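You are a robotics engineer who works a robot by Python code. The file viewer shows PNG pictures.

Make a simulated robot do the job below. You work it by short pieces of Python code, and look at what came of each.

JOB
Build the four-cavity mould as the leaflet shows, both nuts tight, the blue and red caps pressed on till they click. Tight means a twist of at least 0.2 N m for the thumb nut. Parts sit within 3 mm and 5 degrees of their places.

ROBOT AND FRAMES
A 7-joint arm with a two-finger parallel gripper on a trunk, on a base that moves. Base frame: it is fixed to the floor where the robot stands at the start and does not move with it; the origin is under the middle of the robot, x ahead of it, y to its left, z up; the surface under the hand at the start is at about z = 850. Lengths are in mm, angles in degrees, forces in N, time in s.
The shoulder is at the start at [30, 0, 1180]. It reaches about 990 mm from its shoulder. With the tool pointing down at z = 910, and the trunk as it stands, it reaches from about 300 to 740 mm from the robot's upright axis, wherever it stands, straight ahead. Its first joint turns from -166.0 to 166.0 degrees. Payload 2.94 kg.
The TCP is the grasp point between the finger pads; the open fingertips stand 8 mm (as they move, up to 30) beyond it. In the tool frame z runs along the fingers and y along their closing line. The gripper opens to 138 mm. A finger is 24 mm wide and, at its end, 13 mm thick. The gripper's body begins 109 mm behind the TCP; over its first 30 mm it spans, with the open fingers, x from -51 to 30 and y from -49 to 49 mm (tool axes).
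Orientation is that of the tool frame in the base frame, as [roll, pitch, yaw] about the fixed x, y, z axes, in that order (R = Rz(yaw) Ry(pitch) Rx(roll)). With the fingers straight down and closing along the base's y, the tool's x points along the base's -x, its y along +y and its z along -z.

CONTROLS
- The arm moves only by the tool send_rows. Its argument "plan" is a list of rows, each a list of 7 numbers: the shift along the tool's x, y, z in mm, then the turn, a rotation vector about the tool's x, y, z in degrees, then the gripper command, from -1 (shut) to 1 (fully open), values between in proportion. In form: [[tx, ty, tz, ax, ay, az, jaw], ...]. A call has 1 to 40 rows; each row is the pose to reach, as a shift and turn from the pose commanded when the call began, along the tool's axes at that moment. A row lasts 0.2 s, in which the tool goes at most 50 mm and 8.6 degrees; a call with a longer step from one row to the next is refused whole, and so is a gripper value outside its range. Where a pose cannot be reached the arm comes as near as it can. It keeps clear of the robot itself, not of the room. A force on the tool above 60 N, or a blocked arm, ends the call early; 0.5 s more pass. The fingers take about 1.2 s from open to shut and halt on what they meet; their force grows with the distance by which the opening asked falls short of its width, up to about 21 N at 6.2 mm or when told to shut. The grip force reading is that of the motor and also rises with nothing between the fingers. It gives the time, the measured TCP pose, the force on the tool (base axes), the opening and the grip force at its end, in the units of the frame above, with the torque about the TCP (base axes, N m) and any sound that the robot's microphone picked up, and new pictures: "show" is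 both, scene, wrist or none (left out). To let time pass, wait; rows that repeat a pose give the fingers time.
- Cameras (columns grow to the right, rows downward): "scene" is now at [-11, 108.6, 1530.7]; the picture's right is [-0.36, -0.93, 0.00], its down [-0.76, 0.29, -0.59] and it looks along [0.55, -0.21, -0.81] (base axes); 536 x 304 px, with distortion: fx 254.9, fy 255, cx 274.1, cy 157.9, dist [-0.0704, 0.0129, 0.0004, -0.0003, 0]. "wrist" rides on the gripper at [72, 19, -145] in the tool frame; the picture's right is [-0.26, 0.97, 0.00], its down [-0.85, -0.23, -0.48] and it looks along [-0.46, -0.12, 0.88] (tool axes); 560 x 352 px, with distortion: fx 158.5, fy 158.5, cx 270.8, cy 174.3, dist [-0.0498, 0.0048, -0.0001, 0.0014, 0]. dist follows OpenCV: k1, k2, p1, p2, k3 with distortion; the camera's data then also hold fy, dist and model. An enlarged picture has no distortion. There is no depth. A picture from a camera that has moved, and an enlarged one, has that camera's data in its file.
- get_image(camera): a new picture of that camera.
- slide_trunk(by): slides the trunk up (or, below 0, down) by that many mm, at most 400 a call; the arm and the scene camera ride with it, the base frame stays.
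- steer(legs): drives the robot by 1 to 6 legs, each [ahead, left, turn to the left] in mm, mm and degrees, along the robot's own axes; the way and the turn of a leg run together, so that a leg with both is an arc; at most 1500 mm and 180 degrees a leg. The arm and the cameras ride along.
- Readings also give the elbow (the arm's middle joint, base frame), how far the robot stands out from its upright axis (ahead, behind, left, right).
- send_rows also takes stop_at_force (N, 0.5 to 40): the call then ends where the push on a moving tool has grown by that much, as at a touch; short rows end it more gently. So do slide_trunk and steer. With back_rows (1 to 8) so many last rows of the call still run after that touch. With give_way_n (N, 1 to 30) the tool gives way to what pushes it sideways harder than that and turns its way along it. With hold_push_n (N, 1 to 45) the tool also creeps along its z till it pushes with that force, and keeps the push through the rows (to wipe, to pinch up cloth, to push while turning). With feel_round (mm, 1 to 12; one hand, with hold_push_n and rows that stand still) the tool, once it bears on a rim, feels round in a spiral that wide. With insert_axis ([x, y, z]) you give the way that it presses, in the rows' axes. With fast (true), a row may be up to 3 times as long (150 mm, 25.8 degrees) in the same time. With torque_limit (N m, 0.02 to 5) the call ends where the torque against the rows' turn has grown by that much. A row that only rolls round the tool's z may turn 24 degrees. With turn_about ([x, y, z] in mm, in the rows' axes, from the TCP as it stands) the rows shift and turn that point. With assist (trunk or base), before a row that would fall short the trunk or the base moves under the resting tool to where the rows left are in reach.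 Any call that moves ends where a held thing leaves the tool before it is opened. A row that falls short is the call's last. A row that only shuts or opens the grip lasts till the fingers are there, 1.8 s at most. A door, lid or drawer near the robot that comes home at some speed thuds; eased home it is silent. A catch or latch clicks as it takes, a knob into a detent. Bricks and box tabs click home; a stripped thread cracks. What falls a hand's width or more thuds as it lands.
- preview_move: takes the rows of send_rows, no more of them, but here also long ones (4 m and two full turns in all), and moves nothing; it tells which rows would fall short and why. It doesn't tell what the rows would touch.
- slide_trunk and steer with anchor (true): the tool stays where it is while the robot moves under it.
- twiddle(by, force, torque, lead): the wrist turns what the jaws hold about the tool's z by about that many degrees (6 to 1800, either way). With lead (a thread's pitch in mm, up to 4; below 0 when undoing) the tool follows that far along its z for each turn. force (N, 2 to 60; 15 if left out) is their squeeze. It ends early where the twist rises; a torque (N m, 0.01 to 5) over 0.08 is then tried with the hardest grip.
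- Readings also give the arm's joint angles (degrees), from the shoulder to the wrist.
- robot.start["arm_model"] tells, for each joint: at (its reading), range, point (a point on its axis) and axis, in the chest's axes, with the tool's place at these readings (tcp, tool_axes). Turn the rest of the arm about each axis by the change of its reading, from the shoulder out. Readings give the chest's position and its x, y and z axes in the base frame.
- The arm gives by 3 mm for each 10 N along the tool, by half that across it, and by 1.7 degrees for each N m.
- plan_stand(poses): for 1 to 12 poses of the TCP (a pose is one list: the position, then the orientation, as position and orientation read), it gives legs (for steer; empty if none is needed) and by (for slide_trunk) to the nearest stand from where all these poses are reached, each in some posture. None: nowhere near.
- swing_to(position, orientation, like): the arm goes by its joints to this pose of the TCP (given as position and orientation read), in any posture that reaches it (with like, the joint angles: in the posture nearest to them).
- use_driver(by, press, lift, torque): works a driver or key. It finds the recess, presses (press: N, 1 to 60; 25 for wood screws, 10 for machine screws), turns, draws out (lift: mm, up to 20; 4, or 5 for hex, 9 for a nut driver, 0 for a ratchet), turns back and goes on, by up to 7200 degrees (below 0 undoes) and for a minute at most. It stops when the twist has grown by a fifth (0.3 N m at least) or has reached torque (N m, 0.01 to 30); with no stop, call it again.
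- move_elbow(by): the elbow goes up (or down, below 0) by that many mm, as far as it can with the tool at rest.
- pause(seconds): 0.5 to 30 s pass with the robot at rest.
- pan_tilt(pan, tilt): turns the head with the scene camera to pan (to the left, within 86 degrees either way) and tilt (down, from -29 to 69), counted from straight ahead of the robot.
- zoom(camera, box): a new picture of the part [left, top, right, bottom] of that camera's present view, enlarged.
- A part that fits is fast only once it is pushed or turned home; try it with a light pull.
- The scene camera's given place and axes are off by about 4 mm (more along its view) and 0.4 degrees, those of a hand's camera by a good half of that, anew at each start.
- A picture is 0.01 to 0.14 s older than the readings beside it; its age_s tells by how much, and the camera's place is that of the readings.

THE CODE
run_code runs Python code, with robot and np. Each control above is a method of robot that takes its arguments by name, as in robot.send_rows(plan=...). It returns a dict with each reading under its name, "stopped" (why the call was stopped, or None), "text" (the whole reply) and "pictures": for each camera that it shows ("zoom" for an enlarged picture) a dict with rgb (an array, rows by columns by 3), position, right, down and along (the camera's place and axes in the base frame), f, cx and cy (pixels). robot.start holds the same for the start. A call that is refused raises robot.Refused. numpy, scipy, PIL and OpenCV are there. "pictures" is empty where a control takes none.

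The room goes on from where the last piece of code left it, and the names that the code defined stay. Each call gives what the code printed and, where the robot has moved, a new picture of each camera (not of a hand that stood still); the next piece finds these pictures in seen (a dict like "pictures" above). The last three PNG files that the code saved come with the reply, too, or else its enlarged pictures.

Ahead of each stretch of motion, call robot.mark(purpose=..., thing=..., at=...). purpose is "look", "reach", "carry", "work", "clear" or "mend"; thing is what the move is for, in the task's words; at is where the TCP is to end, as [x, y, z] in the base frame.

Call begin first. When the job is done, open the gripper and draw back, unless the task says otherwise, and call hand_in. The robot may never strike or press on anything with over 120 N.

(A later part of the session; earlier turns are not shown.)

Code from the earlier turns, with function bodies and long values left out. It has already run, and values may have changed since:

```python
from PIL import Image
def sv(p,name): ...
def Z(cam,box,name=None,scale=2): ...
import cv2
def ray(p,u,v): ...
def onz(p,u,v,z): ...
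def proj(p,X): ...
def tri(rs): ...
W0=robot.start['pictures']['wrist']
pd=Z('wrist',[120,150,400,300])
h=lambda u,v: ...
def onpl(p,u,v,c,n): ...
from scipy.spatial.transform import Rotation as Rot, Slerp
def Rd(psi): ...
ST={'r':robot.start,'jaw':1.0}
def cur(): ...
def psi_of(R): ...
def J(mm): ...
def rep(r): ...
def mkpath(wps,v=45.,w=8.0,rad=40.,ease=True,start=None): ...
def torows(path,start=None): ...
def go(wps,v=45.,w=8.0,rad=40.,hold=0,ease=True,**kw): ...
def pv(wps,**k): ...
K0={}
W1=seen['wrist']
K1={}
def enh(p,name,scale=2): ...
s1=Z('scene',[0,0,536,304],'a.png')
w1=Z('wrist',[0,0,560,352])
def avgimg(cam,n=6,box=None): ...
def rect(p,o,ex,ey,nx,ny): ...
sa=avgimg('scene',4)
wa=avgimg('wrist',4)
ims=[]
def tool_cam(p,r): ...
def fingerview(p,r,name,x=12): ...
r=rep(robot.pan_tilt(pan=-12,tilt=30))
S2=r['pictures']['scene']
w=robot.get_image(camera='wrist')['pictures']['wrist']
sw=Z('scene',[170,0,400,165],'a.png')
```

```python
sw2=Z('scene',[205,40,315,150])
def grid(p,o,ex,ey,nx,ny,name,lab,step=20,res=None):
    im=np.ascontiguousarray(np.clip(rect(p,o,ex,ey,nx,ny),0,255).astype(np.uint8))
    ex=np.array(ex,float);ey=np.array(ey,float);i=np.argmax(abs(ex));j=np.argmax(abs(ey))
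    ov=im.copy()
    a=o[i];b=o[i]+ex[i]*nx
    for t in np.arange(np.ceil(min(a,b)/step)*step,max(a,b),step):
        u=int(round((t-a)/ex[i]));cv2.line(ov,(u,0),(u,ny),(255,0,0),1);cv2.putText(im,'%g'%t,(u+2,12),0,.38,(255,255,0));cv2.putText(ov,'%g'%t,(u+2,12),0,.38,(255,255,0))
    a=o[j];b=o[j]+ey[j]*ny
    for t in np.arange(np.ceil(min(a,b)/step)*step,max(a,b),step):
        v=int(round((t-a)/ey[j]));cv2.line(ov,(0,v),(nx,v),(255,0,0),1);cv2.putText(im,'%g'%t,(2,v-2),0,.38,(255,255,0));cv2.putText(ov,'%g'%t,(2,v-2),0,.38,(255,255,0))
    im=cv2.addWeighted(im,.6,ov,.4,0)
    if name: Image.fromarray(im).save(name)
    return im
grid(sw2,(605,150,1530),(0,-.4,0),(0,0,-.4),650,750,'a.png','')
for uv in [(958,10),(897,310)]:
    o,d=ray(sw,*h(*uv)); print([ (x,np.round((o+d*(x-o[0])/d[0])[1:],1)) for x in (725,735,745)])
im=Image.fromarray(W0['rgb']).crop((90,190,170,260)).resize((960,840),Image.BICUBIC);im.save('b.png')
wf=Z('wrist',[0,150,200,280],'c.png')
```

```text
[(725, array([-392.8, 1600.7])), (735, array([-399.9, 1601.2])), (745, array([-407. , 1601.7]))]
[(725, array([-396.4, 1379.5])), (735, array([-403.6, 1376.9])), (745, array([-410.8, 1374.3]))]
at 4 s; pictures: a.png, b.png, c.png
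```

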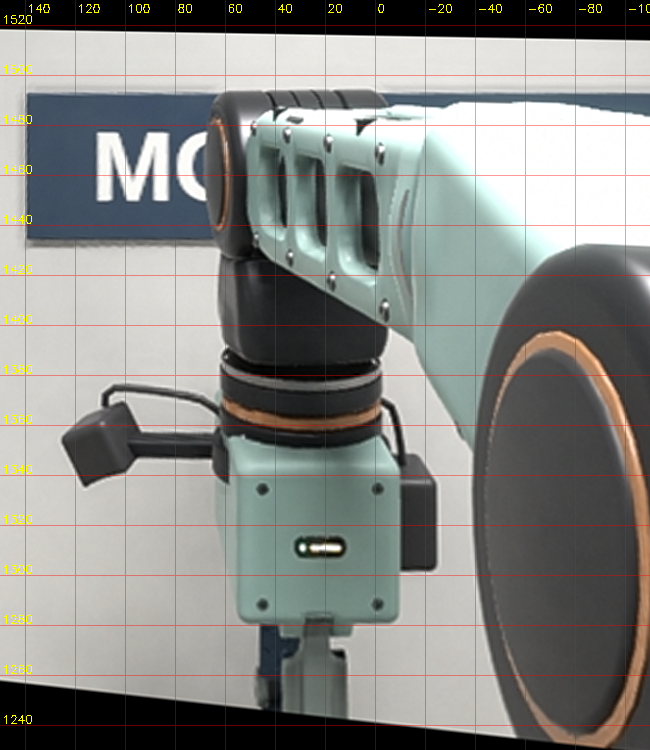

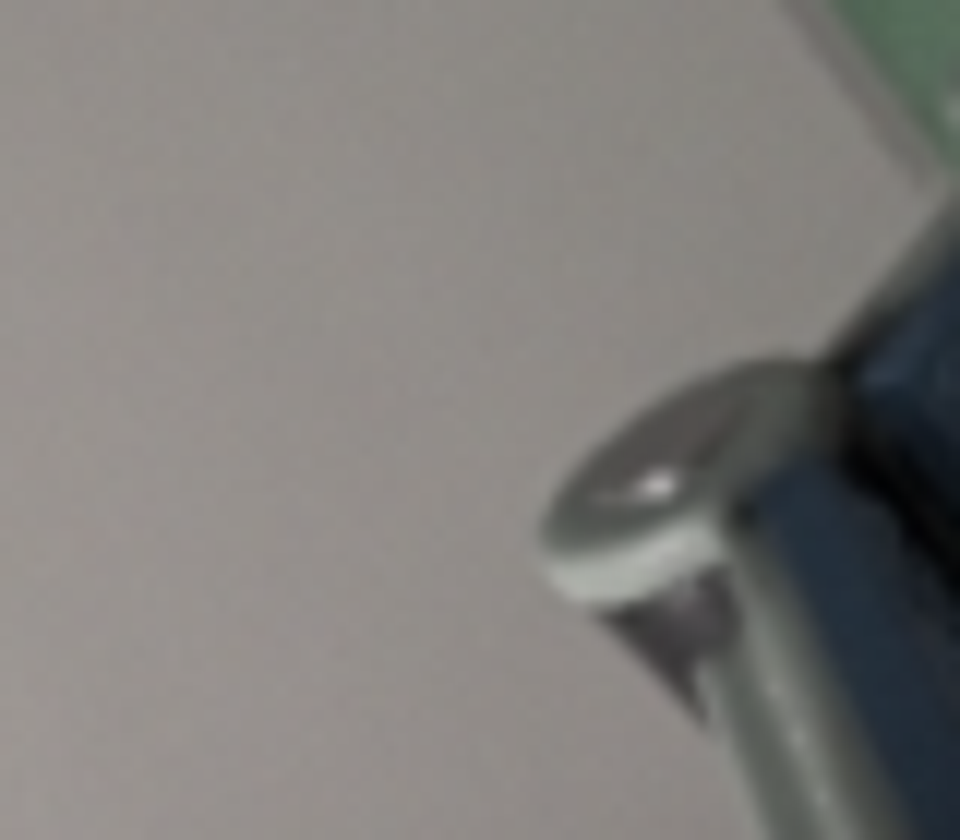

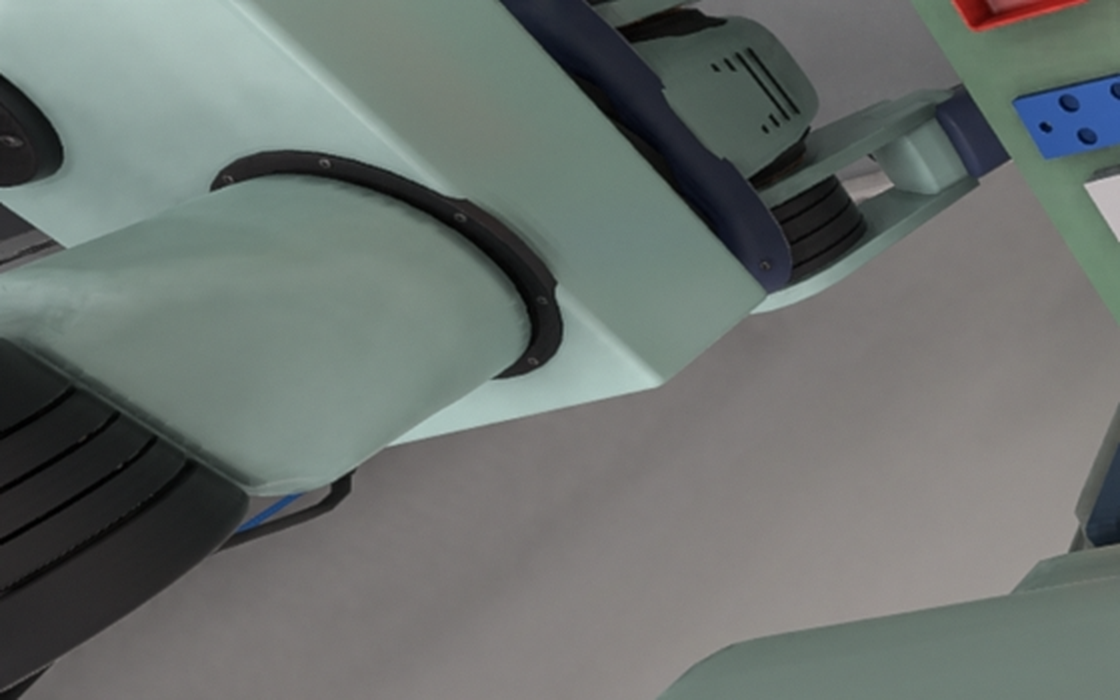

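```python
a,b,c=K0['w_small'],K1['small'],K0['s_small']
for n,ua,ub,uc in [('redcap',(592,289),(396,249),(405,340)),('nut',(398,534),(648,431),(582,142)),('bushA',(644,502),(518,152),(340,166)),('bushB',(402,157),(361,465),(583,393))]:
    print(n,tri([ray(a,*h(*ua)),ray(b,*h(*ub))]),tri([ray(a,*h(*ua)),ray(b,*h(*ub)),ray(c,*h(*uc))]))
y=K0['w_yel']
for n,uv in dict(c1=(409,221),c2=(793,102),c3=(886,281),c4=(519,385),g1=(506,293),g2=(794,208),h1=(555,221),h2=(682,184),h3=(616,316),h4=(739,280)).items(): print('yel',n,onz(y,*h(*uv),858))
print('spring1',onz(y,*h(174,224),890),onz(y,*h(272,196),850),'spring2',onz(y,*h(431,585),890),onz(y,*h(500,542),850))
for uv,uw in [((482,594),(613,499)),((599,561),(722,469)),((720,528),(830,439)),((842,492),(0,0))]: print('pin',onz(y,*h(*uv),925),onz(y,*h(*uw),862))
grid(K0['w_blue'],(400,0,858),(0,-.25,0),(-.25,0,0),640,680,'a.png','',10)
grid(K0['w_white'],(380,-110,868),(0,-.25,0),(-.25,0,0),960,520,'b.png','',10)
grid(K0['w_yel'],(510,-150,858),(0,-.25,0),(-.25,0,0),1000,760,'c.png','',10);
```

```text
redcap (array([314.46, 251.61, 860.43]), [0.78, 0.78]) (array([314.62, 251.42, 860.81]), [0.72, 0.85, 0.15])
nut (array([349.77, 202.79, 857.9 ]), [1.31, 1.31]) (array([350.23, 202.7 , 859.21]), [1.56, 1.15, 0.45])
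bushA (array([358.43, 257.4 , 866.85]), [1.19, 1.19]) (array([359.21, 256.88, 869.12]), [1.62, 1.06, 0.64])
bushB (array([281.4 , 213.17, 867.75]), [1.35, 1.35]) (array([282.49, 212.84, 870.02]), [1.7, 1.25, 0.54])
yel c1 [ 367.96 -306.21  858.  ]
yel c2 [ 367.21 -185.7   858.  ]
yel c3 [ 417.83 -187.16  858.  ]
yel c4 [ 417.67 -306.42  858.  ]
yel g1 [ 392.81 -292.97  858.  ]
yel g2 [ 392.66 -201.    858.  ]
yel h1 [ 378.55 -267.06  858.  ]
yel h2 [ 378.74 -227.12  858.  ]
yel h3 [ 406.86 -266.86  858.  ]
yel h4 [ 406.73 -227.1   858.  ]
spring1 [ 351.6  -337.17  890.  ] [ 352.14 -345.81  850.  ] spring2 [ 459.37 -340.19  890.  ] [ 461.88 -350.98  850.  ]
pin [ 456.65 -292.88  925.  ] [ 455.63 -297.99  862.  ]
pin [ 456.25 -256.98  925.  ] [ 455.57 -261.1   862.  ]
pin [ 456.12 -220.8   925.  ] [ 455.44 -225.15  862.  ]
pin [ 455.31 -184.64  925.  ] [ 290.5  -367.67  862.  ]
at 4 s; pictures: a.png, b.png, c.png
```

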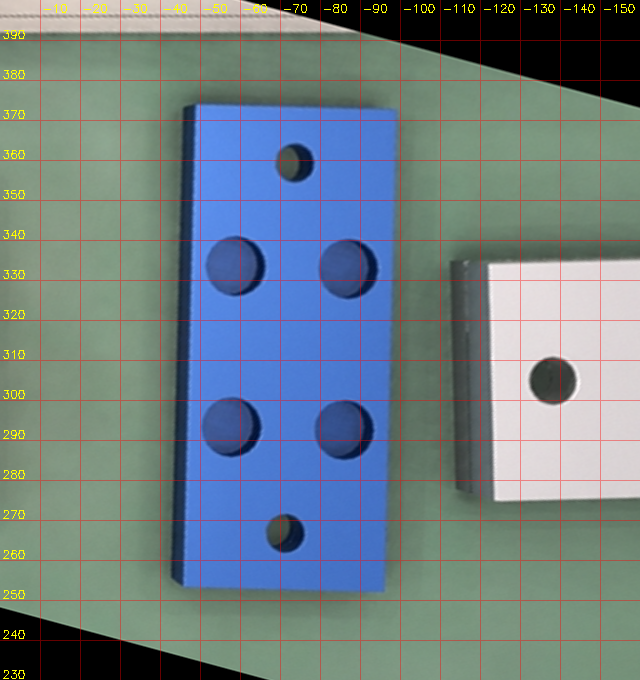

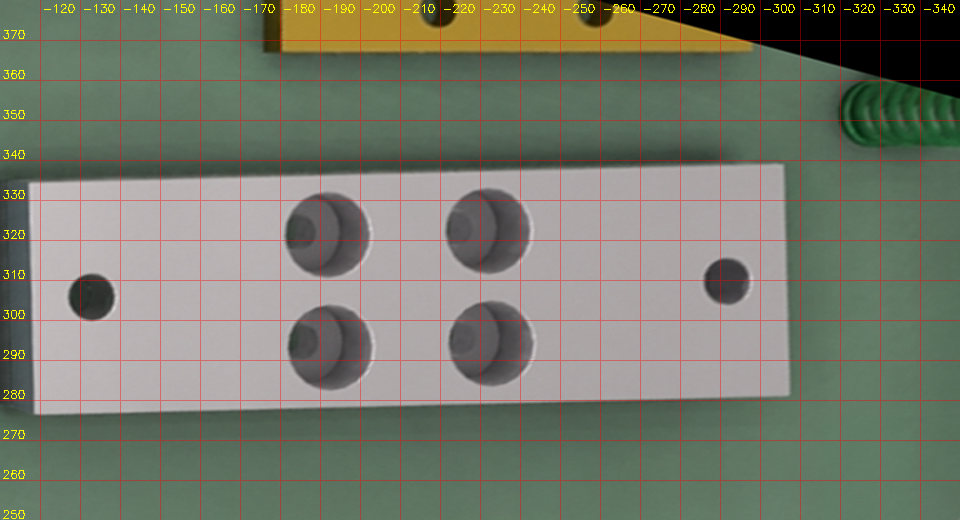

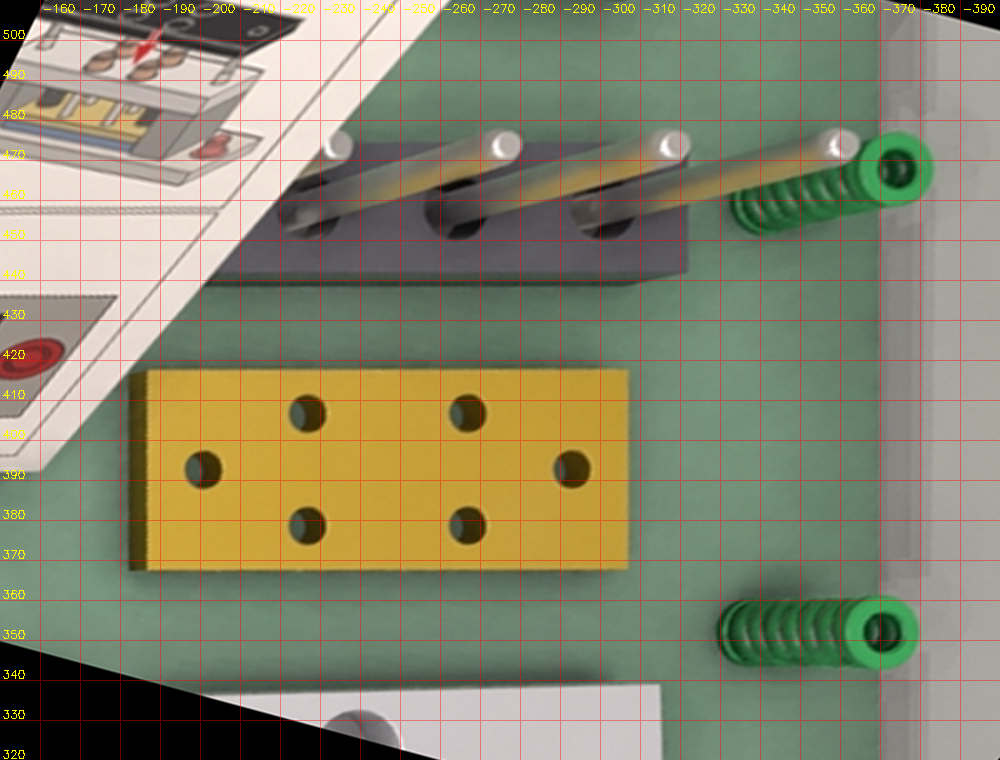

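```python
CAM_T=np.array([72,19,-145.2])
q0=tool_cam(W0,robot.start); CAM_R=np.stack([q0['right'],q0['down'],q0['along']],1)
U,_,Vt=np.linalg.svd(CAM_R);CAM_R=U@Vt
def intool(p):
    q=dict(p);q['position']=CAM_T.copy();q['right'],q['down'],q['along']=CAM_R.T;return q
def crop(p,u,v,r=30,s=8):
    im=p['rgb'].astype(np.float32)
    M=np.array([[s,0,-(u-r)*s+(s-1)/2],[0,s,-(v-r)*s+(s-1)/2]],np.float32)
    o=np.clip(cv2.warpAffine(im,M,(2*r*s,2*r*s),flags=cv2.INTER_CUBIC),0,255)
    o=(255*(o/255)**0.65).astype(np.uint8)
    for t in range(int(np.ceil((u-r)/10)*10),u+r,10):
        x=int((t-(u-r))*s+(s-1)/2);cv2.line(o,(x,0),(x,8),(255,0,0),1);cv2.putText(o,str(t),(x+2,18),0,.4,(255,255,0))
    for t in range(int(np.ceil((v-r)/10)*10),v+r,10):
        y=int((t-(v-r))*s+(s-1)/2);cv2.line(o,(0,y),(8,y),(255,0,0),1);cv2.putText(o,str(t),(10,y+4),0,.4,(255,255,0))
    return o
Image.fromarray(np.hstack([crop(pd,180,95,45,6),crop(pd,450,40,45,6)])).save('a.png')
fl=Z('wrist',[215,140,309,199],'b.png');fr=Z('wrist',[265,125,359,184],'c.png')
```

```text
at 4 s; pictures: a.png, b.png, c.png
```

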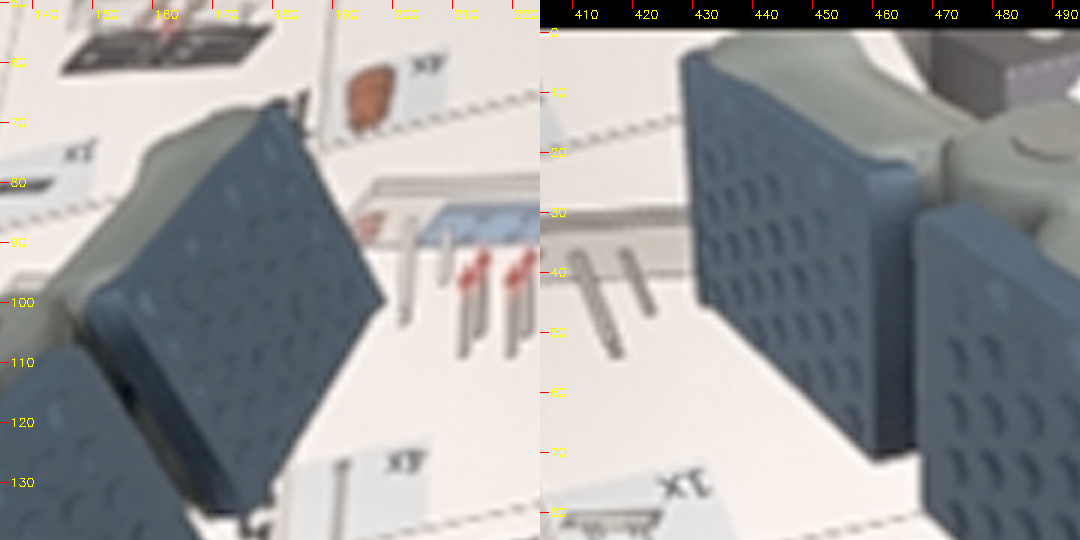

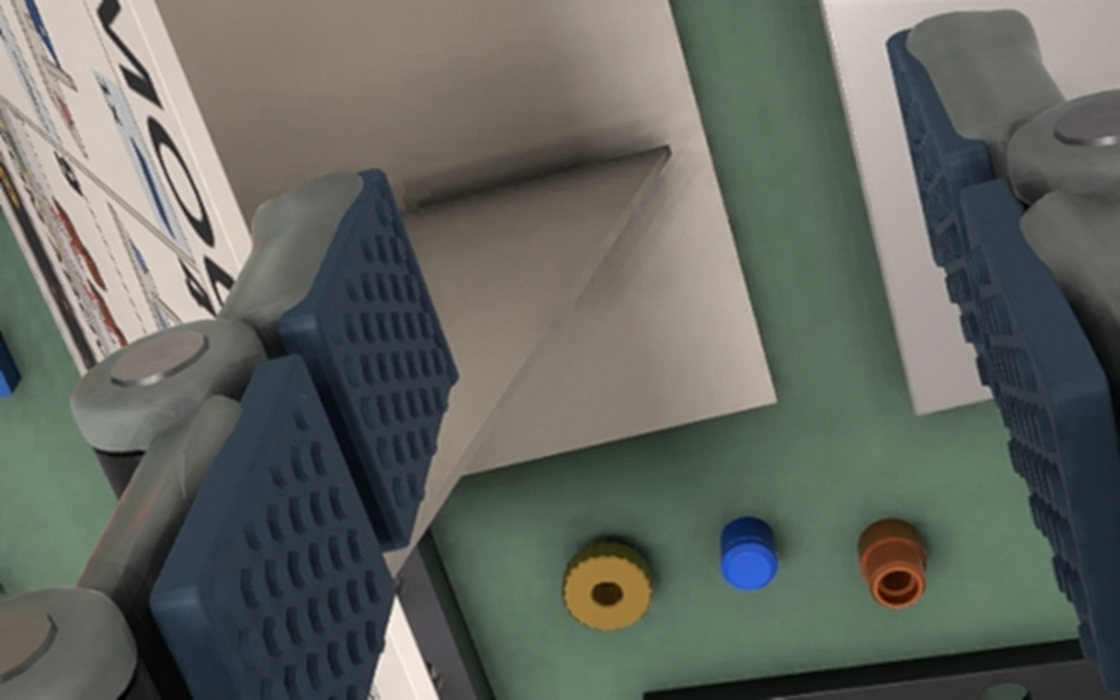

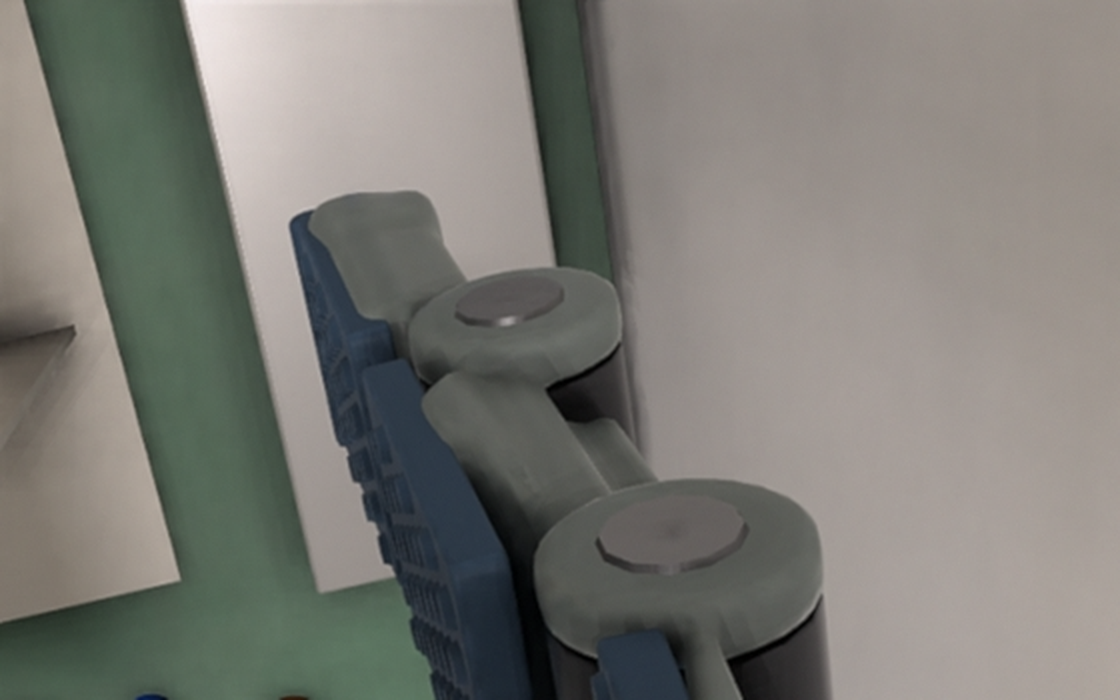

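```python
def pair(pl,ul,pr,ur,sep):
    ol,dl=ray(intool(pl),*ul);o2,dr=ray(intool(pr),*ur)
    # L + (0,sep,0) = R
    A=np.stack([dl,-dr],1);t=np.linalg.lstsq(A,np.array([0,-sep,0.]),rcond=None)[0]
    L=ol+dl*t[0];R=o2+dr*t[1];return L,R
for sep in (138.1,139.5):
    print('sep',sep)
    print(' tip near',pair(pd,(181.8,66),pd,(428.3,4),sep))
    print(' tip far ',pair(pd,(199,99.7),pd,(431,45.5),sep))
    print(' heel near',pair(pd,(151.5,100),pd,(459.5,24.5),sep))
    print(' heel far',pair(pd,(174,135),pd,(460,71.5),sep))
for sep in (49.6,51):
    print('sep',sep)
    print(' tip near',pair(fl,h(383,171),fr,h(290,220),sep))
    print(' heel near',pair(fl,h(311,322),fr,h(355,336),sep))
def ony(p,uv,y):
    o,d=ray(intool(p),*uv);return o+d*(y-o[1])/d[1]
print(ony(fl,h(383,171),-25.8),ony(fl,h(458,378),-25.8),ony(fl,h(311,322),-25.8),ony(fl,h(408,545),-25.8))
```

```text
sep 138.1
 tip near (array([ 15.81, -68.65,   4.3 ]), array([15.51, 69.45,  4.18]))
 tip far  (array([ -7.85, -68.88,   4.1 ]), array([-8.2 , 69.22,  3.91]))
 heel near (array([ 16.83, -69.09, -31.61]), array([ 17.18,  69.01, -31.44]))
 heel far (array([ -5.19, -69.16, -31.05]), array([ -5.32,  68.94, -31.13]))
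sep 139.5
 tip near (array([ 15.24, -69.54,   5.81]), array([14.94, 69.96,  5.7 ]))
 tip far  (array([ -8.66, -69.77,   5.62]), array([-9.01, 69.73,  5.43]))
 heel near (array([ 16.27, -69.98, -30.46]), array([ 16.62,  69.52, -30.29]))
 heel far (array([ -5.97, -70.05, -29.89]), array([ -6.1 ,  69.45, -29.98]))
sep 49.6
 tip near (array([ 15.84, -24.35,  23.52]), array([15.96, 25.25, 23.56]))
 heel near (array([ 19.43, -23.08, -17.68]), array([ 19.82,  26.52, -17.52]))
sep 51
 tip near (array([ 14.25, -25.57,  28.28]), array([14.38, 25.43, 28.33]))
 heel near (array([ 17.95, -24.26, -14.08]), array([ 18.34,  26.73, -13.92]))
[ 13.96 -25.8   29.17] [-10.   -25.8   28.95] [ 16.03 -25.8   -9.43] [ -7.39 -25.8   -7.49]
at 4 s; pictures: none, as the robot has not moved
```

```python
def boxpts(x0,x1,y0,y1,z0,z1,s=8):
    g=np.stack(np.meshgrid(*[np.linspace(a,b,max(2,int(np.ceil((b-a)/s))+1)) for a,b in((x0,x1),(y0,y1),(z0,z1))],indexing='ij'),-1)
    m=np.zeros(g.shape[:3],bool);m[[0,-1]]=True;m[:,[0,-1]]=True;m[:,:,[0,-1]]=True
    return g[m]
def cylpts(r,z0,z1):
    a=np.linspace(0,2*np.pi,24,endpoint=False);return np.array([[r*np.cos(t),r*np.sin(t),z] for t in a for z in np.arange(z0,z1+1,8)])
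HP={'body':boxpts(-31,31,-49,49,-182,-105),'rear':boxpts(-52,-31,-30,30,-168,-110),'cam':boxpts(62,98,0,42,-188,-140),'strut':boxpts(31,70,0,30,-186,-150),'wrist':cylpts(40,-308,-182)}
def tipz(g): return 30-66+np.sqrt(66**2-(g/2-20)**2)
def fingerpts(g):
    t=tipz(g);o=[]
    for s in (-1,1):
        a=boxpts(-12,12,g/2,g/2+13,t-22,t,6);b=boxpts(-16,16,g/2,g/2+23.5,t-88,t-22,8)
        c=np.array([[x,(g/2+21)*(1-f)+44*f,(t-88)*(1-f)-107*f] for x in(-15,15) for f in np.linspace(0,1,8)])
        o.append(np.vstack([a,b,c])*[1,s,1])
    return np.vstack(o)
WALLX=727.;WALLY=-388.
LF_o=np.array([392.,-160.5,850.]);LF_u=np.array([150.,0,267.]);LF_L=np.linalg.norm(LF_u);LF_u/=LF_L;LF_n=np.array([LF_u[2],0,-LF_u[0]])
def dbox(Q,lo,hi):
    d=np.maximum(np.array(lo)-Q,Q-np.array(hi));return np.linalg.norm(np.maximum(d,0),axis=1)+np.minimum(d.max(1),0)
def dleaf(P):
    Q=P-LF_o;Q=np.stack([Q@LF_u,Q[:,1],Q@LF_n],1);d=dbox(Q,(0,0,-1),(LF_L+1,424,6))
    for gy in (177.5,-74.5):
        d=np.minimum(d,np.maximum.reduce([abs(P[:,1]-gy)-4,(P[:,0]-578)*.98+(P[:,2]-850)*.21,-Q[:,2],Q[:,0]-LF_L]))
    return d
def elbow_of(W):
    S=np.array([30.,0,ST['r']['chest position'][2]])+[ST['r']['chest position'][0],ST['r']['chest position'][1],0];d=W-S;D=np.linalg.norm(d);u=d/D;a,b=361.,351.
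    x=(D*D+a*a-b*b)/(2*D);hh=np.sqrt(max(a*a-x*x,0));up=np.array([0,0,1.])-u*u[2];up/=np.linalg.norm(up);return S+u*x+up*hh
def clear(p,R,g,verbose=True):
    p=np.array(p,float);out={}
    parts=dict(HP);parts['fing']=fingerpts(g)
    for k,Q in parts.items():
        P=p+Q@R.T;out[k+'/leaf']=dleaf(P).min();out[k+'/wx']=WALLX-P[:,0].max();out[k+'/wy']=P[:,1].min()-WALLY
    W=p-272*R[:,2];E=elbow_of(W);f=np.linspace(0,1,40)[:,None];out['fore/leaf']=(dleaf(W+(E-W)*f)-(40+20*f[:,0])).min()
    s=sorted(out.items(),key=lambda kv:kv[1])
    if verbose: print([(k,round(float(v),1)) for k,v in s[:4]])
    return s[0]
def RT(psi,ty=0,tx=0):
    """tool down with yaw psi, top leaning toward +y by ty, toward +x by tx"""
    return Rot.from_euler('y',tx,degrees=True).as_matrix()@Rot.from_euler('x',-ty,degrees=True).as_matrix()@Rd(psi)
def tcp_for(P,R,zt,xt=0.,yt=0.): return np.array(P,float)-R@np.array([xt,yt,zt])
for n,P,R,g in [('bluecap',(567,-204,853),RT(90),30),('bluecap8',(567,-204,853),RT(90,-8),30),('bluecap45',(567,-204,853),RT(60),30),('base',(667,-152,865),RT(90),30),('base60',(667,-35,865),RT(90),66),
  ('nut0',(522,-206,852),RT(0),40),('nut30',(522,-206,852),RT(30),40),('nut-45',(522,-206,852),RT(-45),40),('nut-90',(522,-206,852),RT(-90),40),('nut180',(522,-206,852),RT(200),40),
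  ('pin1',(455.5,-189,895),RT(90),20),('pin1t',(455.5,-189,895),RT(90,-10),20),('spring',(352,-346,870),RT(90,10),30),('yel',(392,-247,851),RT(90),62),('blue',(313,-72,851),RT(180),62),('redcap',(314,251,853),RT(90),30),('nutF',(350,203,852),RT(90),40),('bushF',(358,257,855),RT(90),34),('black',(610,-291,851),RT(187),72)]:
    print(n,end=' ');clear(tcp_for(P,R,30),R,g)
```

```text
bluecap [('wrist/leaf', 9.0), ('body/leaf', 12.5), ('fore/leaf', 21.4), ('cam/leaf', 27.5)]
bluecap8 [('cam/leaf', 32.7), ('strut/leaf', 35.8), ('body/leaf', 40.0), ('wrist/leaf', 41.8)]
bluecap45 [('wrist/leaf', 9.0), ('body/leaf', 12.4), ('fore/leaf', 21.4), ('fing/leaf', 51.5)]
base [('body/wx', 11.0), ('fing/wx', 16.0), ('cam/wx', 18.0), ('wrist/wx', 20.0)]
base60 [('fing/wx', 3.5), ('body/wx', 11.0), ('cam/wx', 18.0), ('wrist/wx', 20.0)]
nut0 [('body/leaf', -3.4), ('wrist/leaf', 5.5), ('rear/leaf', 15.5), ('fore/leaf', 21.0)]
nut30 [('body/leaf', -3.4), ('wrist/leaf', 5.5), ('fing/leaf', 17.3), ('fore/leaf', 21.0)]
nut-45 [('rear/leaf', -2.8), ('body/leaf', 4.3), ('wrist/leaf', 5.5), ('fore/leaf', 21.0)]
nut-90 [('rear/leaf', -3.3), ('wrist/leaf', 5.5), ('body/leaf', 14.5), ('fore/leaf', 21.0)]
nut180 [('body/leaf', -2.0), ('wrist/leaf', 5.7), ('fing/leaf', 16.7), ('fore/leaf', 21.0)]
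pin1 [('body/leaf', -2.5), ('cam/leaf', 12.3), ('fing/leaf', 12.5), ('strut/leaf', 27.7)]
pin1t [('cam/leaf', 16.3), ('fing/leaf', 16.7), ('body/leaf', 21.4), ('strut/leaf', 31.6)]
spring [('rear/wy', 15.1), ('fing/wy', 30.1), ('body/wy', 34.9), ('wrist/wy', 40.5)]
yel [('cam/leaf', 46.1), ('body/leaf', 60.0), ('strut/leaf', 63.7), ('fing/leaf', 70.5)]
blue [('fing/leaf', 59.4), ('rear/leaf', 91.6), ('body/leaf', 107.5), ('wrist/leaf', 140.3)]
redcap [('fing/leaf', 45.8), ('body/leaf', 91.9), ('rear/leaf', 110.9), ('cam/leaf', 125.3)]
nutF [('fing/leaf', 8.3), ('body/leaf', 60.0), ('rear/leaf', 79.0), ('cam/leaf', 83.3)]
bushF [('fing/leaf', 5.0), ('body/leaf', 54.5), ('rear/leaf', 73.5), ('cam/leaf', 95.5)]
black [('fing/wy', 36.0), ('body/wy', 44.6), ('wrist/wy', 57.3), ('rear/wx', 61.7)]
at 4 s; pictures: none, as the robot has not moved
```

```python
CMD={'p':np.array([605.,30,1190]),'R':Rd(90),'off':np.zeros(3)}
def meas(r=None):
    r=r or ST['r']; return np.array(r['position'],float),Rot.from_euler('xyz',r['orientation'],degrees=True).as_matrix()
def cur(): return CMD['p'].copy(),CMD['R'].copy()
LOG=[]
def campose():
    w=robot.get_image(camera='wrist')['pictures']['wrist']
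    Rc=np.stack([w['right'],w['down'],w['along']],1);U,_,Vt=np.linalg.svd(Rc);R=U@Vt@CAM_R.T
    return np.array(w['position'])-R@CAM_T,R
def rep(r):
    ST['r']=r
    p,R=meas();pc,Rc=campose()
    e=lambda R_:Rot.from_matrix(R_@CMD['R'].T).as_rotvec(degrees=True)
    print('t',r['t'],'cmd',CMD['p'],'tcp-cmd',p-CMD['p'],e(R),'cam-cmd',pc-CMD['p'],e(Rc),'\n   F',r['wrist_force'],'T',r['torque'],'gap',r['finger_gap'],'gf',r['gripper_force'],'elbow',r['elbow'],'chest',r['chest position'],'| stop:',r['stopped'])
    LOG.append(dict(t=r['t'],cmd=cur(),tcp=(p,R),cam=(pc,Rc),F=r['wrist_force'],q=r['joint angles']))
    ex=[l for l in r['text'].split('\n') if not any(l.startswith(k) for k in ('t:','position','orientation','wrist_force','torque:','finger_gap','gripper_force','joint angles','joints allow','elbow','trunk travel','robot x','stands out','chest','head pan'))]
    if ex: print('   ',' / '.join(ex))
    return r
def pathclear(path):
    w=[(clear(p,R,(j+1)*69,False),np.round(p)) for p,R,j in path];m=min(w,key=lambda a:a[0][1]);return m
def send(path,**kw):
    while path:
        seg,path=path[:40],path[40:]
        r=robot.send_rows(plan=torows(seg,cur()),**kw); ST['jaw']=seg[-1][2]
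        if r['stopped'] or kw.get('hold_push_n') or kw.get('give_way_n'):
            ST['r']=r;pc,Rc=campose();CMD['p']=(meas(r)[0]+pc)/2-CMD['off'];break
        CMD['p'],CMD['R']=seg[-1][0].copy(),seg[-1][1].copy()
    rep(r)
    if not r['stopped'] and not kw.get('hold_push_n') and np.linalg.norm(r['wrist_force'])<4: CMD['off']=(LOG[-1]['tcp'][0]+LOG[-1]['cam'][0])/2-CMD['p']
    return r
def go(wps,v=45.,w=8.0,rad=40.,hold=0,ease=True,minclear=2.,**kw):
    path=mkpath(wps,v,w,rad,ease); path+= [path[-1]]*hold
    m=pathclear(path);print('rows',len(path),'min clear',m)
    assert m[0][1]>minclear
    return send(path,**kw)
def pv(wps,**k):
    path=mkpath(wps,**k); rows=torows(path);print(pathclear(path))
    if len(rows)>40: rows=rows[1::2]+[rows[-1]]
    print(len(path),robot.preview_move(plan=rows)['text'])
RB=RT(90,-7)
hov=tcp_for((567,-204,915),RB,30)
wp=[((612,-170,1150),RB,40),((585,-208,1030),None,None),(hov,None,30)]
pv(wp,rad=70)
robot.mark(purpose='reach',thing='blue cap',at=list(map(float,tcp_for((567,-204,852),RB,30))))
r=go(wp,rad=70)
```

```text
(('fing/leaf', np.float64(14.614678605325839)), array([ 601., -185., 1101.]))
12 every row is in reach
rows 12 min clear (('fing/leaf', np.float64(14.614678605325839)), array([ 601., -185., 1101.]))
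t 7.7 cmd [ 567.   -207.66  944.78] tcp-cmd [-1.4  -1.94  1.02] [0.1  0.1  0.01] cam-cmd [-0.32 -2.05  1.  ] [0.16 0.03 0.18] 
   F [1.2, 0.1, -1.2] T [0.01, 0.01, 0.0] gap 29.5 gf 0.0 elbow [285.2, -136.2, 1399.5] chest [0.1, 0.9, 1179.2] | stop: None
at 8 s; pictures: scene, wrist
```

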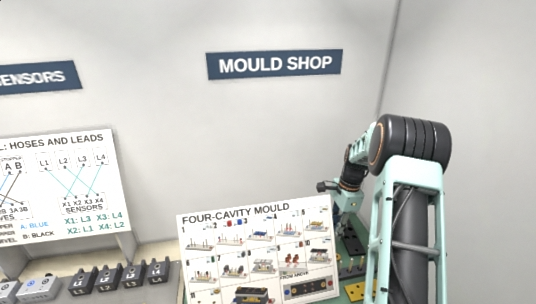

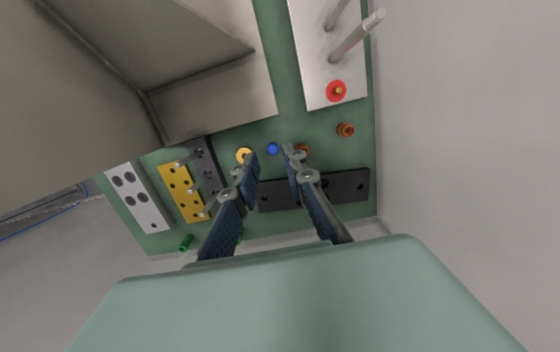

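```python
K2={'full':avgimg('wrist',4)}
K2['cap']=Z('wrist',[226,120,320,179],'a.png')
K2['base']=Z('wrist',[280,0,420,130],'b.png')
K2['blk']=Z('wrist',[250,110,420,245],'c.png')
K2['rack']=Z('wrist',[140,125,260,240])
K2['red']=Z('wrist',[295,65,389,124])
K2['bush4']=Z('wrist',[295,105,389,164])
K2['post']=Z('wrist',[310,0,404,70])
K2['white']=Z('wrist',[90,150,210,260])
```

```text
at 8 s; pictures: a.png, b.png, c.png
```

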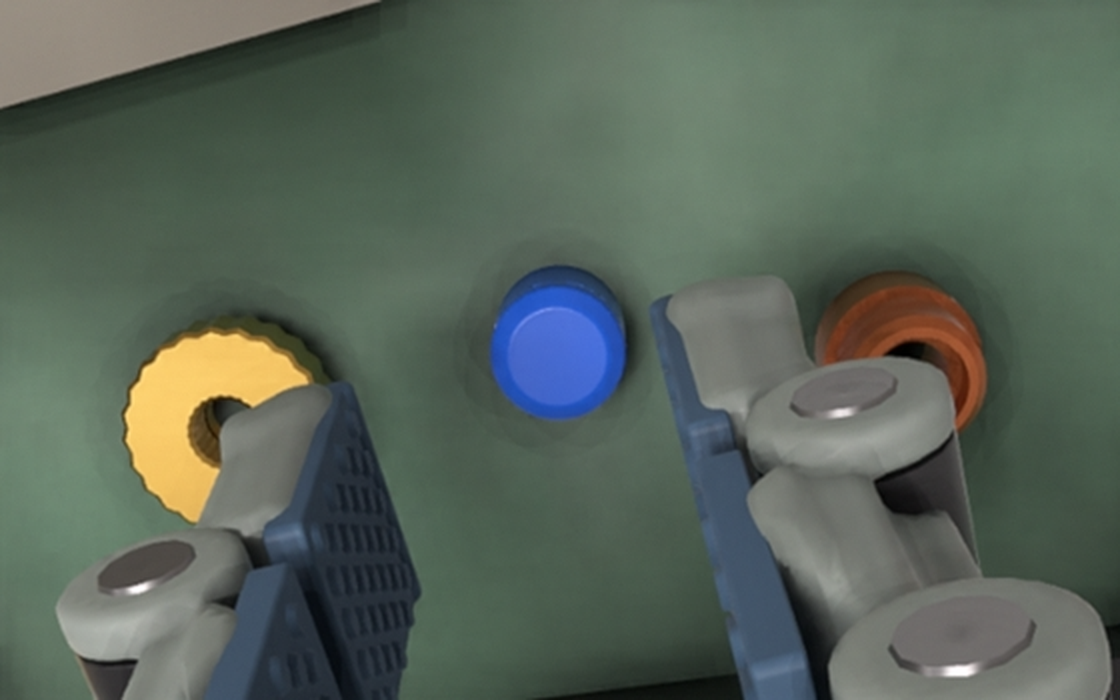

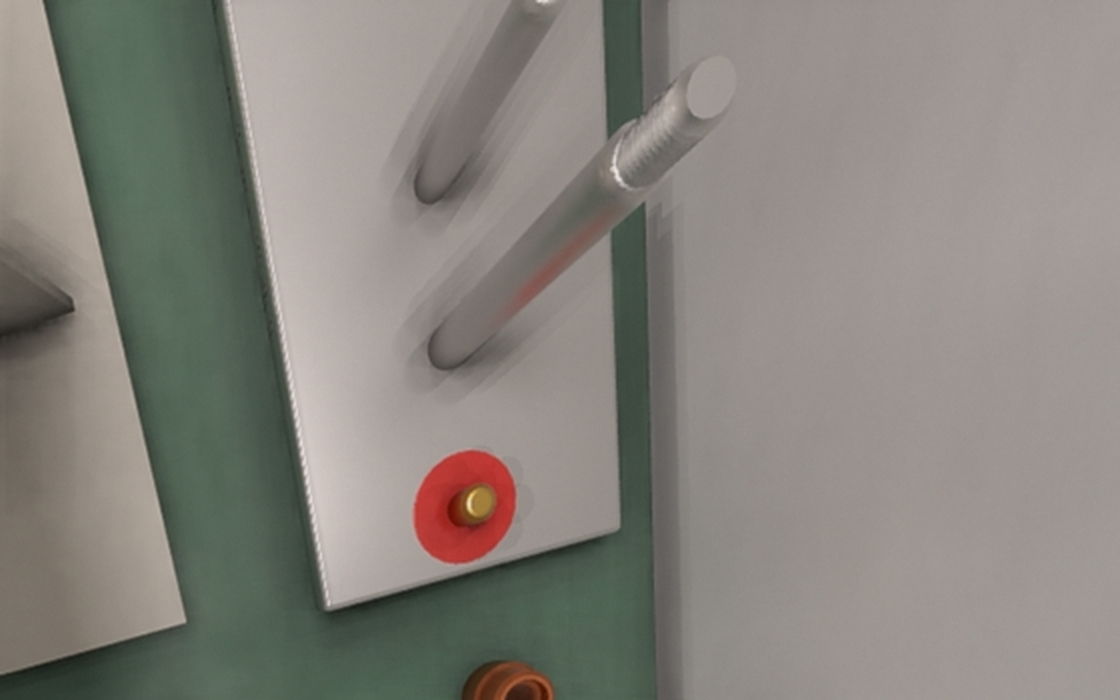

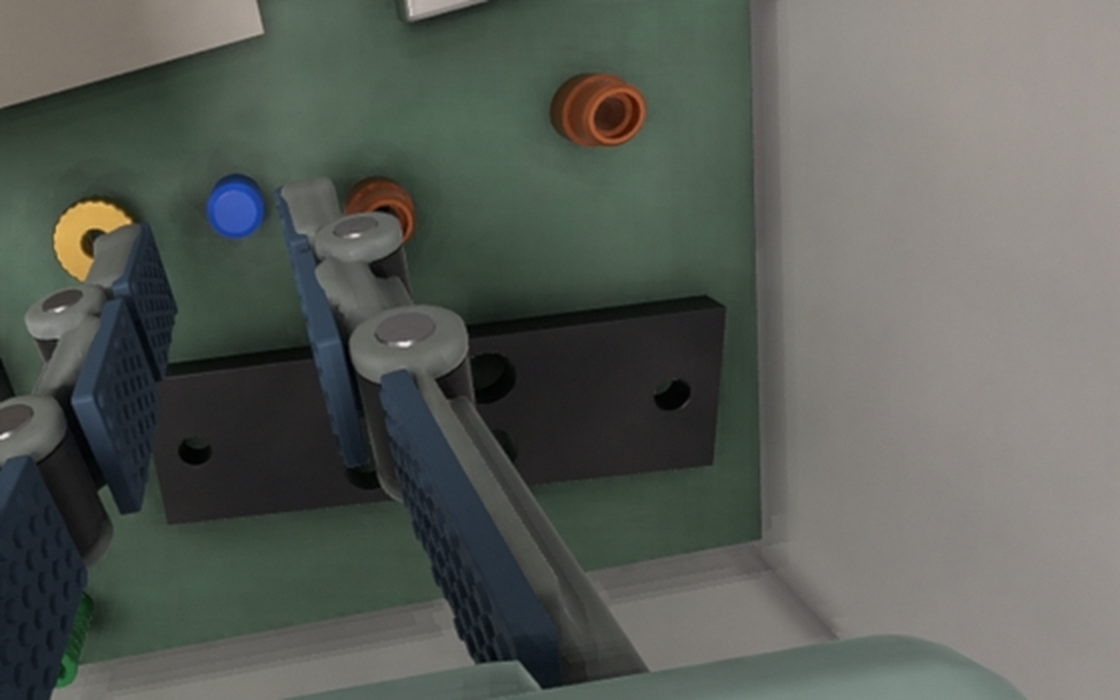

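```python
from scipy.optimize import least_squares
from scipy.ndimage import map_coordinates, gaussian_filter1d
def samp(p,X):
    uv=proj(p,X.reshape(-1,3));im=p['rgb'].astype(np.float32)
    ok=(uv[:,0]>1)&(uv[:,0]<im.shape[1]-2)&(uv[:,1]>1)&(uv[:,1]<im.shape[0]-2)
    v=np.stack([map_coordinates(im[...,c],[uv[:,1],uv[:,0]],order=1,mode='nearest') for c in range(3)],-1)
    return v.reshape(X.shape[:-1]+(3,)),ok.reshape(X.shape[:-1])
def edges(p,P,N,w,thr=4):
    ts=np.linspace(-w,w,41);X=P[:,None]+N[:,None]*ts[None,:,None];v,ok=samp(p,X)
    mm=np.linalg.norm(P.mean(0)-p['position'])/p['f']
    g=np.linalg.norm(gaussian_filter1d(v,max(0.7*mm/(ts[1]-ts[0]),.7),axis=1,order=1,mode='nearest'),axis=2)*mm/(ts[1]-ts[0])
    k=np.argmax(g[:,2:-2],1)+2;i=np.arange(len(P));a,b,c=g[i,k-1],g[i,k],g[i,k+1]
    d=ts[k]+np.clip(.5*(a-c)/(a-2*b+c-1e-9),-1,1)*(ts[1]-ts[0])
    good=ok.all(1)&(b>thr)&(k>2)&(k<38)
    return P+N*d[:,None],good
DBG=[]
def fitc(p,c,r,w=1.2,arc=(0,360),fixr=False,thr=3,B=None,it=3):
    """circle in plane through c (horizontal unless B=(ex,ey)); arc in degrees from +x"""
    c=np.array(c,float);ex,ey=(np.array([1.,0,0]),np.array([0,1.,0])) if B is None else B
    arcs=[arc] if np.isscalar(arc[0]) else arc
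    a=np.radians(np.concatenate([np.arange(a0,a1,4.) for a0,a1 in arcs]));N=np.cos(a)[:,None]*ex+np.sin(a)[:,None]*ey
    for k in range(it):
        E,g=edges(p,c+r*N,N,w if k==0 else max(w*.6**k,.45),thr);E=E[g];e=np.stack([(E-c)@ex,(E-c)@ey],1)
        f=lambda x:np.hypot(e[:,0]-x[0],e[:,1]-x[1])-(r if fixr else x[2])
        s=least_squares(f,[0,0,r],loss='cauchy',f_scale=.12);c=c+s.x[0]*ex+s.x[1]*ey;r=r if fixr else s.x[2]
    res=f(s.x);DBG.append((p,E,c+r*N,c))
    return c,float(r),'n%d/%d mad%.2f'%((abs(res)<.25).sum(),len(a),np.median(abs(res)))
def fitl(p,A,B,w=1.2,thr=3,nrm=(0,0,1.),segs=((0,1),)):
    A=np.array(A,float);B=np.array(B,float)
    t=np.concatenate([np.linspace(a,b,40) for a,b in segs])
    for k in range(3):
        d=B-A;n=np.cross(nrm,d);n/=np.linalg.norm(n);P=A+t[:,None]*d
        E,g=edges(p,P,np.tile(n,(len(t),1)),w if k==0 else max(w*.6**k,.45),thr);o=((E-P)@n)[g];tt=t[g]
        s=least_squares(lambda x:x[0]*(1-tt)+x[1]*tt-o,[np.median(o)]*2,loss='cauchy',f_scale=.12);A=A+n*s.x[0];B=B+n*s.x[1]
    DBG.append((p,E[g],A+t[:,None]*(B-A),None))
    return A,B,'n%d/%d mad%.2f'%((abs(s.fun)<.25).sum(),len(t),np.median(abs(s.fun)))
def showdbg(name,tile=300,cols=4,gam=.75):
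    T=[]
    for p,E,M,c in DBG:
        uv=proj(p,M);lo=uv.min(0);hi=uv.max(0);m=(lo+hi)/2;R=max((hi-lo).max()*.75,14);s=tile/(2*R)
        A=np.array([[s,0,tile/2-m[0]*s],[0,s,tile/2-m[1]*s]]);im=cv2.warpAffine(p['rgb'].astype(np.float32),A,(tile,tile),flags=cv2.INTER_CUBIC)
        im=np.ascontiguousarray((255*(np.clip(im,0,255)/255)**gam).astype(np.uint8))
        for q in uv[::2]@A[:,:2].T+A[:,2]: cv2.circle(im,(int(round(q[0])),int(round(q[1]))),1,(0,255,0),-1)
        if len(E):
            for q in proj(p,E)@A[:,:2].T+A[:,2]:
                if 0<=q[0]<tile-1 and 0<=q[1]<tile-1: im[int(round(q[1])),int(round(q[0]))]=(255,0,255)
        if c is not None:
            q=(proj(p,c)@A[:,:2].T+A[:,2])[0];cv2.drawMarker(im,(int(q[0]),int(q[1])),(0,255,255),0,8)
        T.append(im)
    while len(T)%cols: T.append(np.zeros((tile,tile,3),np.uint8))
    Image.fromarray(np.vstack([np.hstack(T[i:i+cols]) for i in range(0,len(T),cols)])).save(name);DBG.clear()
def rayto(p,X):
    o=np.array(p['position'],float);d=X-o;return o,d/np.linalg.norm(d)
F={}
def two(n,v,z,r,**k):
    rs=[]
    for p,uv,kk in v:
        c,rr,s=fitc(p,onz(p,*h(*uv),z),r,**{**k,**kk});rs.append(rayto(p,c));print('  ',n,c,round(rr,2),s);F.setdefault(n,[]).append((p,c,rr))
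    print(n,tri(rs))
two('bcap',[(fl,(749,563),dict(arc=(170,370))),(K2['cap'],(558,353),dict(arc=(170,370)))],866,8)
two('nut',[(fl,(607,594),{}),(K2['cap'],(222,430),dict(arc=(60,270)))],860,4.2)
two('bh1',[(K1['far'],(407,482),{}),(K2['blk'],(194,451),{})],860,5.7)
print('basecorner',tri([ray(fl,*h(916,415)),ray(K2['base'],*h(329,609))]))
print('standcorner',tri([ray(fl,*h(777,403)),ray(K2['base'],*h(186,622))]))
print('blkcorner',tri([ray(K1['far'],*h(376,553)),ray(K2['blk'],*h(167,523))]))
print('tablecorner',onz(K2['blk'],*h(762,539),850))
o1,d1=ray(K2['blk'],*h(830,632));o2,d2=ray(sw,*h(920,195))
t=np.linalg.solve(np.stack([d1[:2],-d2[:2]],1),(o2-o1)[:2]);print('room corner',o1+t[0]*d1)
showdbg('a.png',cols=3)
```

```text
bcap [ 568.58 -204.97  866.  ] 8.46 n50/50 mad0.02
   bcap [ 567.68 -205.6   866.  ] 8.57 n49/50 mad0.02
bcap (array([ 567.97, -205.98,  864.4 ]), [0.42, 0.42])
   nut [ 523.1  -207.88  860.  ] 4.61 n90/90 mad0.04
   nut [ 521.8  -206.27  860.  ] 5.07 n47/53 mad0.04
nut (array([ 523.48, -205.29,  864.24]), [0.53, 0.53])
   bh1 [ 532.03 -284.28  860.  ] 5.56 n86/90 mad0.03
   bh1 [ 531.95 -285.49  860.  ] 5.72 n82/90 mad0.03
bh1 (array([ 531.1 , -287.77,  855.73]), [0.11, 0.11])
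basecorner (array([ 627.4 , -166.01,  868.88]), [0.18, 0.18])
standcorner (array([ 588.34, -159.31,  855.02]), [0.37, 0.37])
blkcorner (array([ 512.92, -315.41,  854.77]), [0.39, 0.39])
tablecorner [ 725.23 -377.57  850.  ]
room corner [ 732.6  -399.97  875.9 ]
at 8 s; pictures: a.png
```

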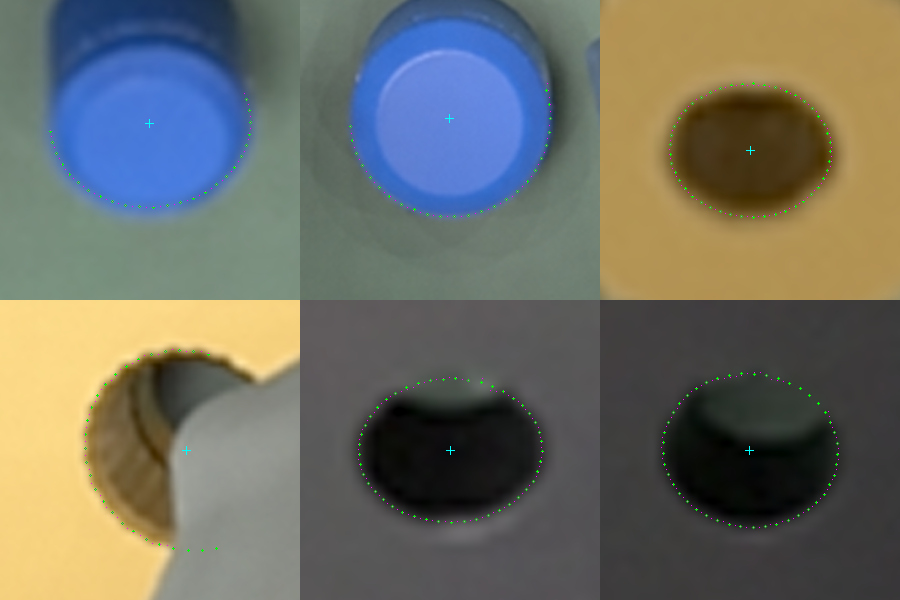

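```python
p=K2['blk']
c1,r1,s1=fitc(p,onz(p,*h(194,451),860),5.7);c2,r2,s2=fitc(p,onz(p,*h(672,394),860),5.7)
print('black',c1,c2,r1,r2,np.linalg.norm(c1-c2),p['position'])
p=K2['red'];cr,rr,s=fitc(p,onz(K2['base'],*h(465,507),862),12,w=2.5);print('red ring',cr,rr,s)
cs,rs_,s=fitc(p,onz(K2['base'],*h(478,501),872),2.6,w=.7);print('stud top',cs,rs_,s)
p=K1['base'];cb,rb,s=fitc(p,onz(p,*h(516,118),862),12,w=2.5);print('blue ring',cb,rb,s)
grid(K2['base'],(735,-50,862),(0,-.15,0),(-.15,0,0),900,850,'a.png','',10)
grid(K1['base'],(735,110,862),(0,-.25,0),(-.25,0,0),1160,520,'b.png','',10)
Image.fromarray(cv2.resize(K2['red']['rgb'],None,fx=2,fy=2,interpolation=cv2.INTER_CUBIC)).save('c.png')
DBG.clear()
```

```text
black [ 531.95 -285.49  860.  ] [ 692.1  -302.78  860.  ] 5.723074836629146 5.72430935226765 161.08421903049506 [ 585.6 -156.3 1098.8]
red ring [ 669.14 -150.31  862.  ] 13.900618251037068 n90/90 mad0.03
stud top [ 669.54 -150.01  872.  ] 3.1033450959688853 n76/90 mad0.06
blue ring [666.78  82.31 862.  ] 13.492809342014871 n90/90 mad0.03
at 8 s; pictures: a.png, b.png, c.png
```

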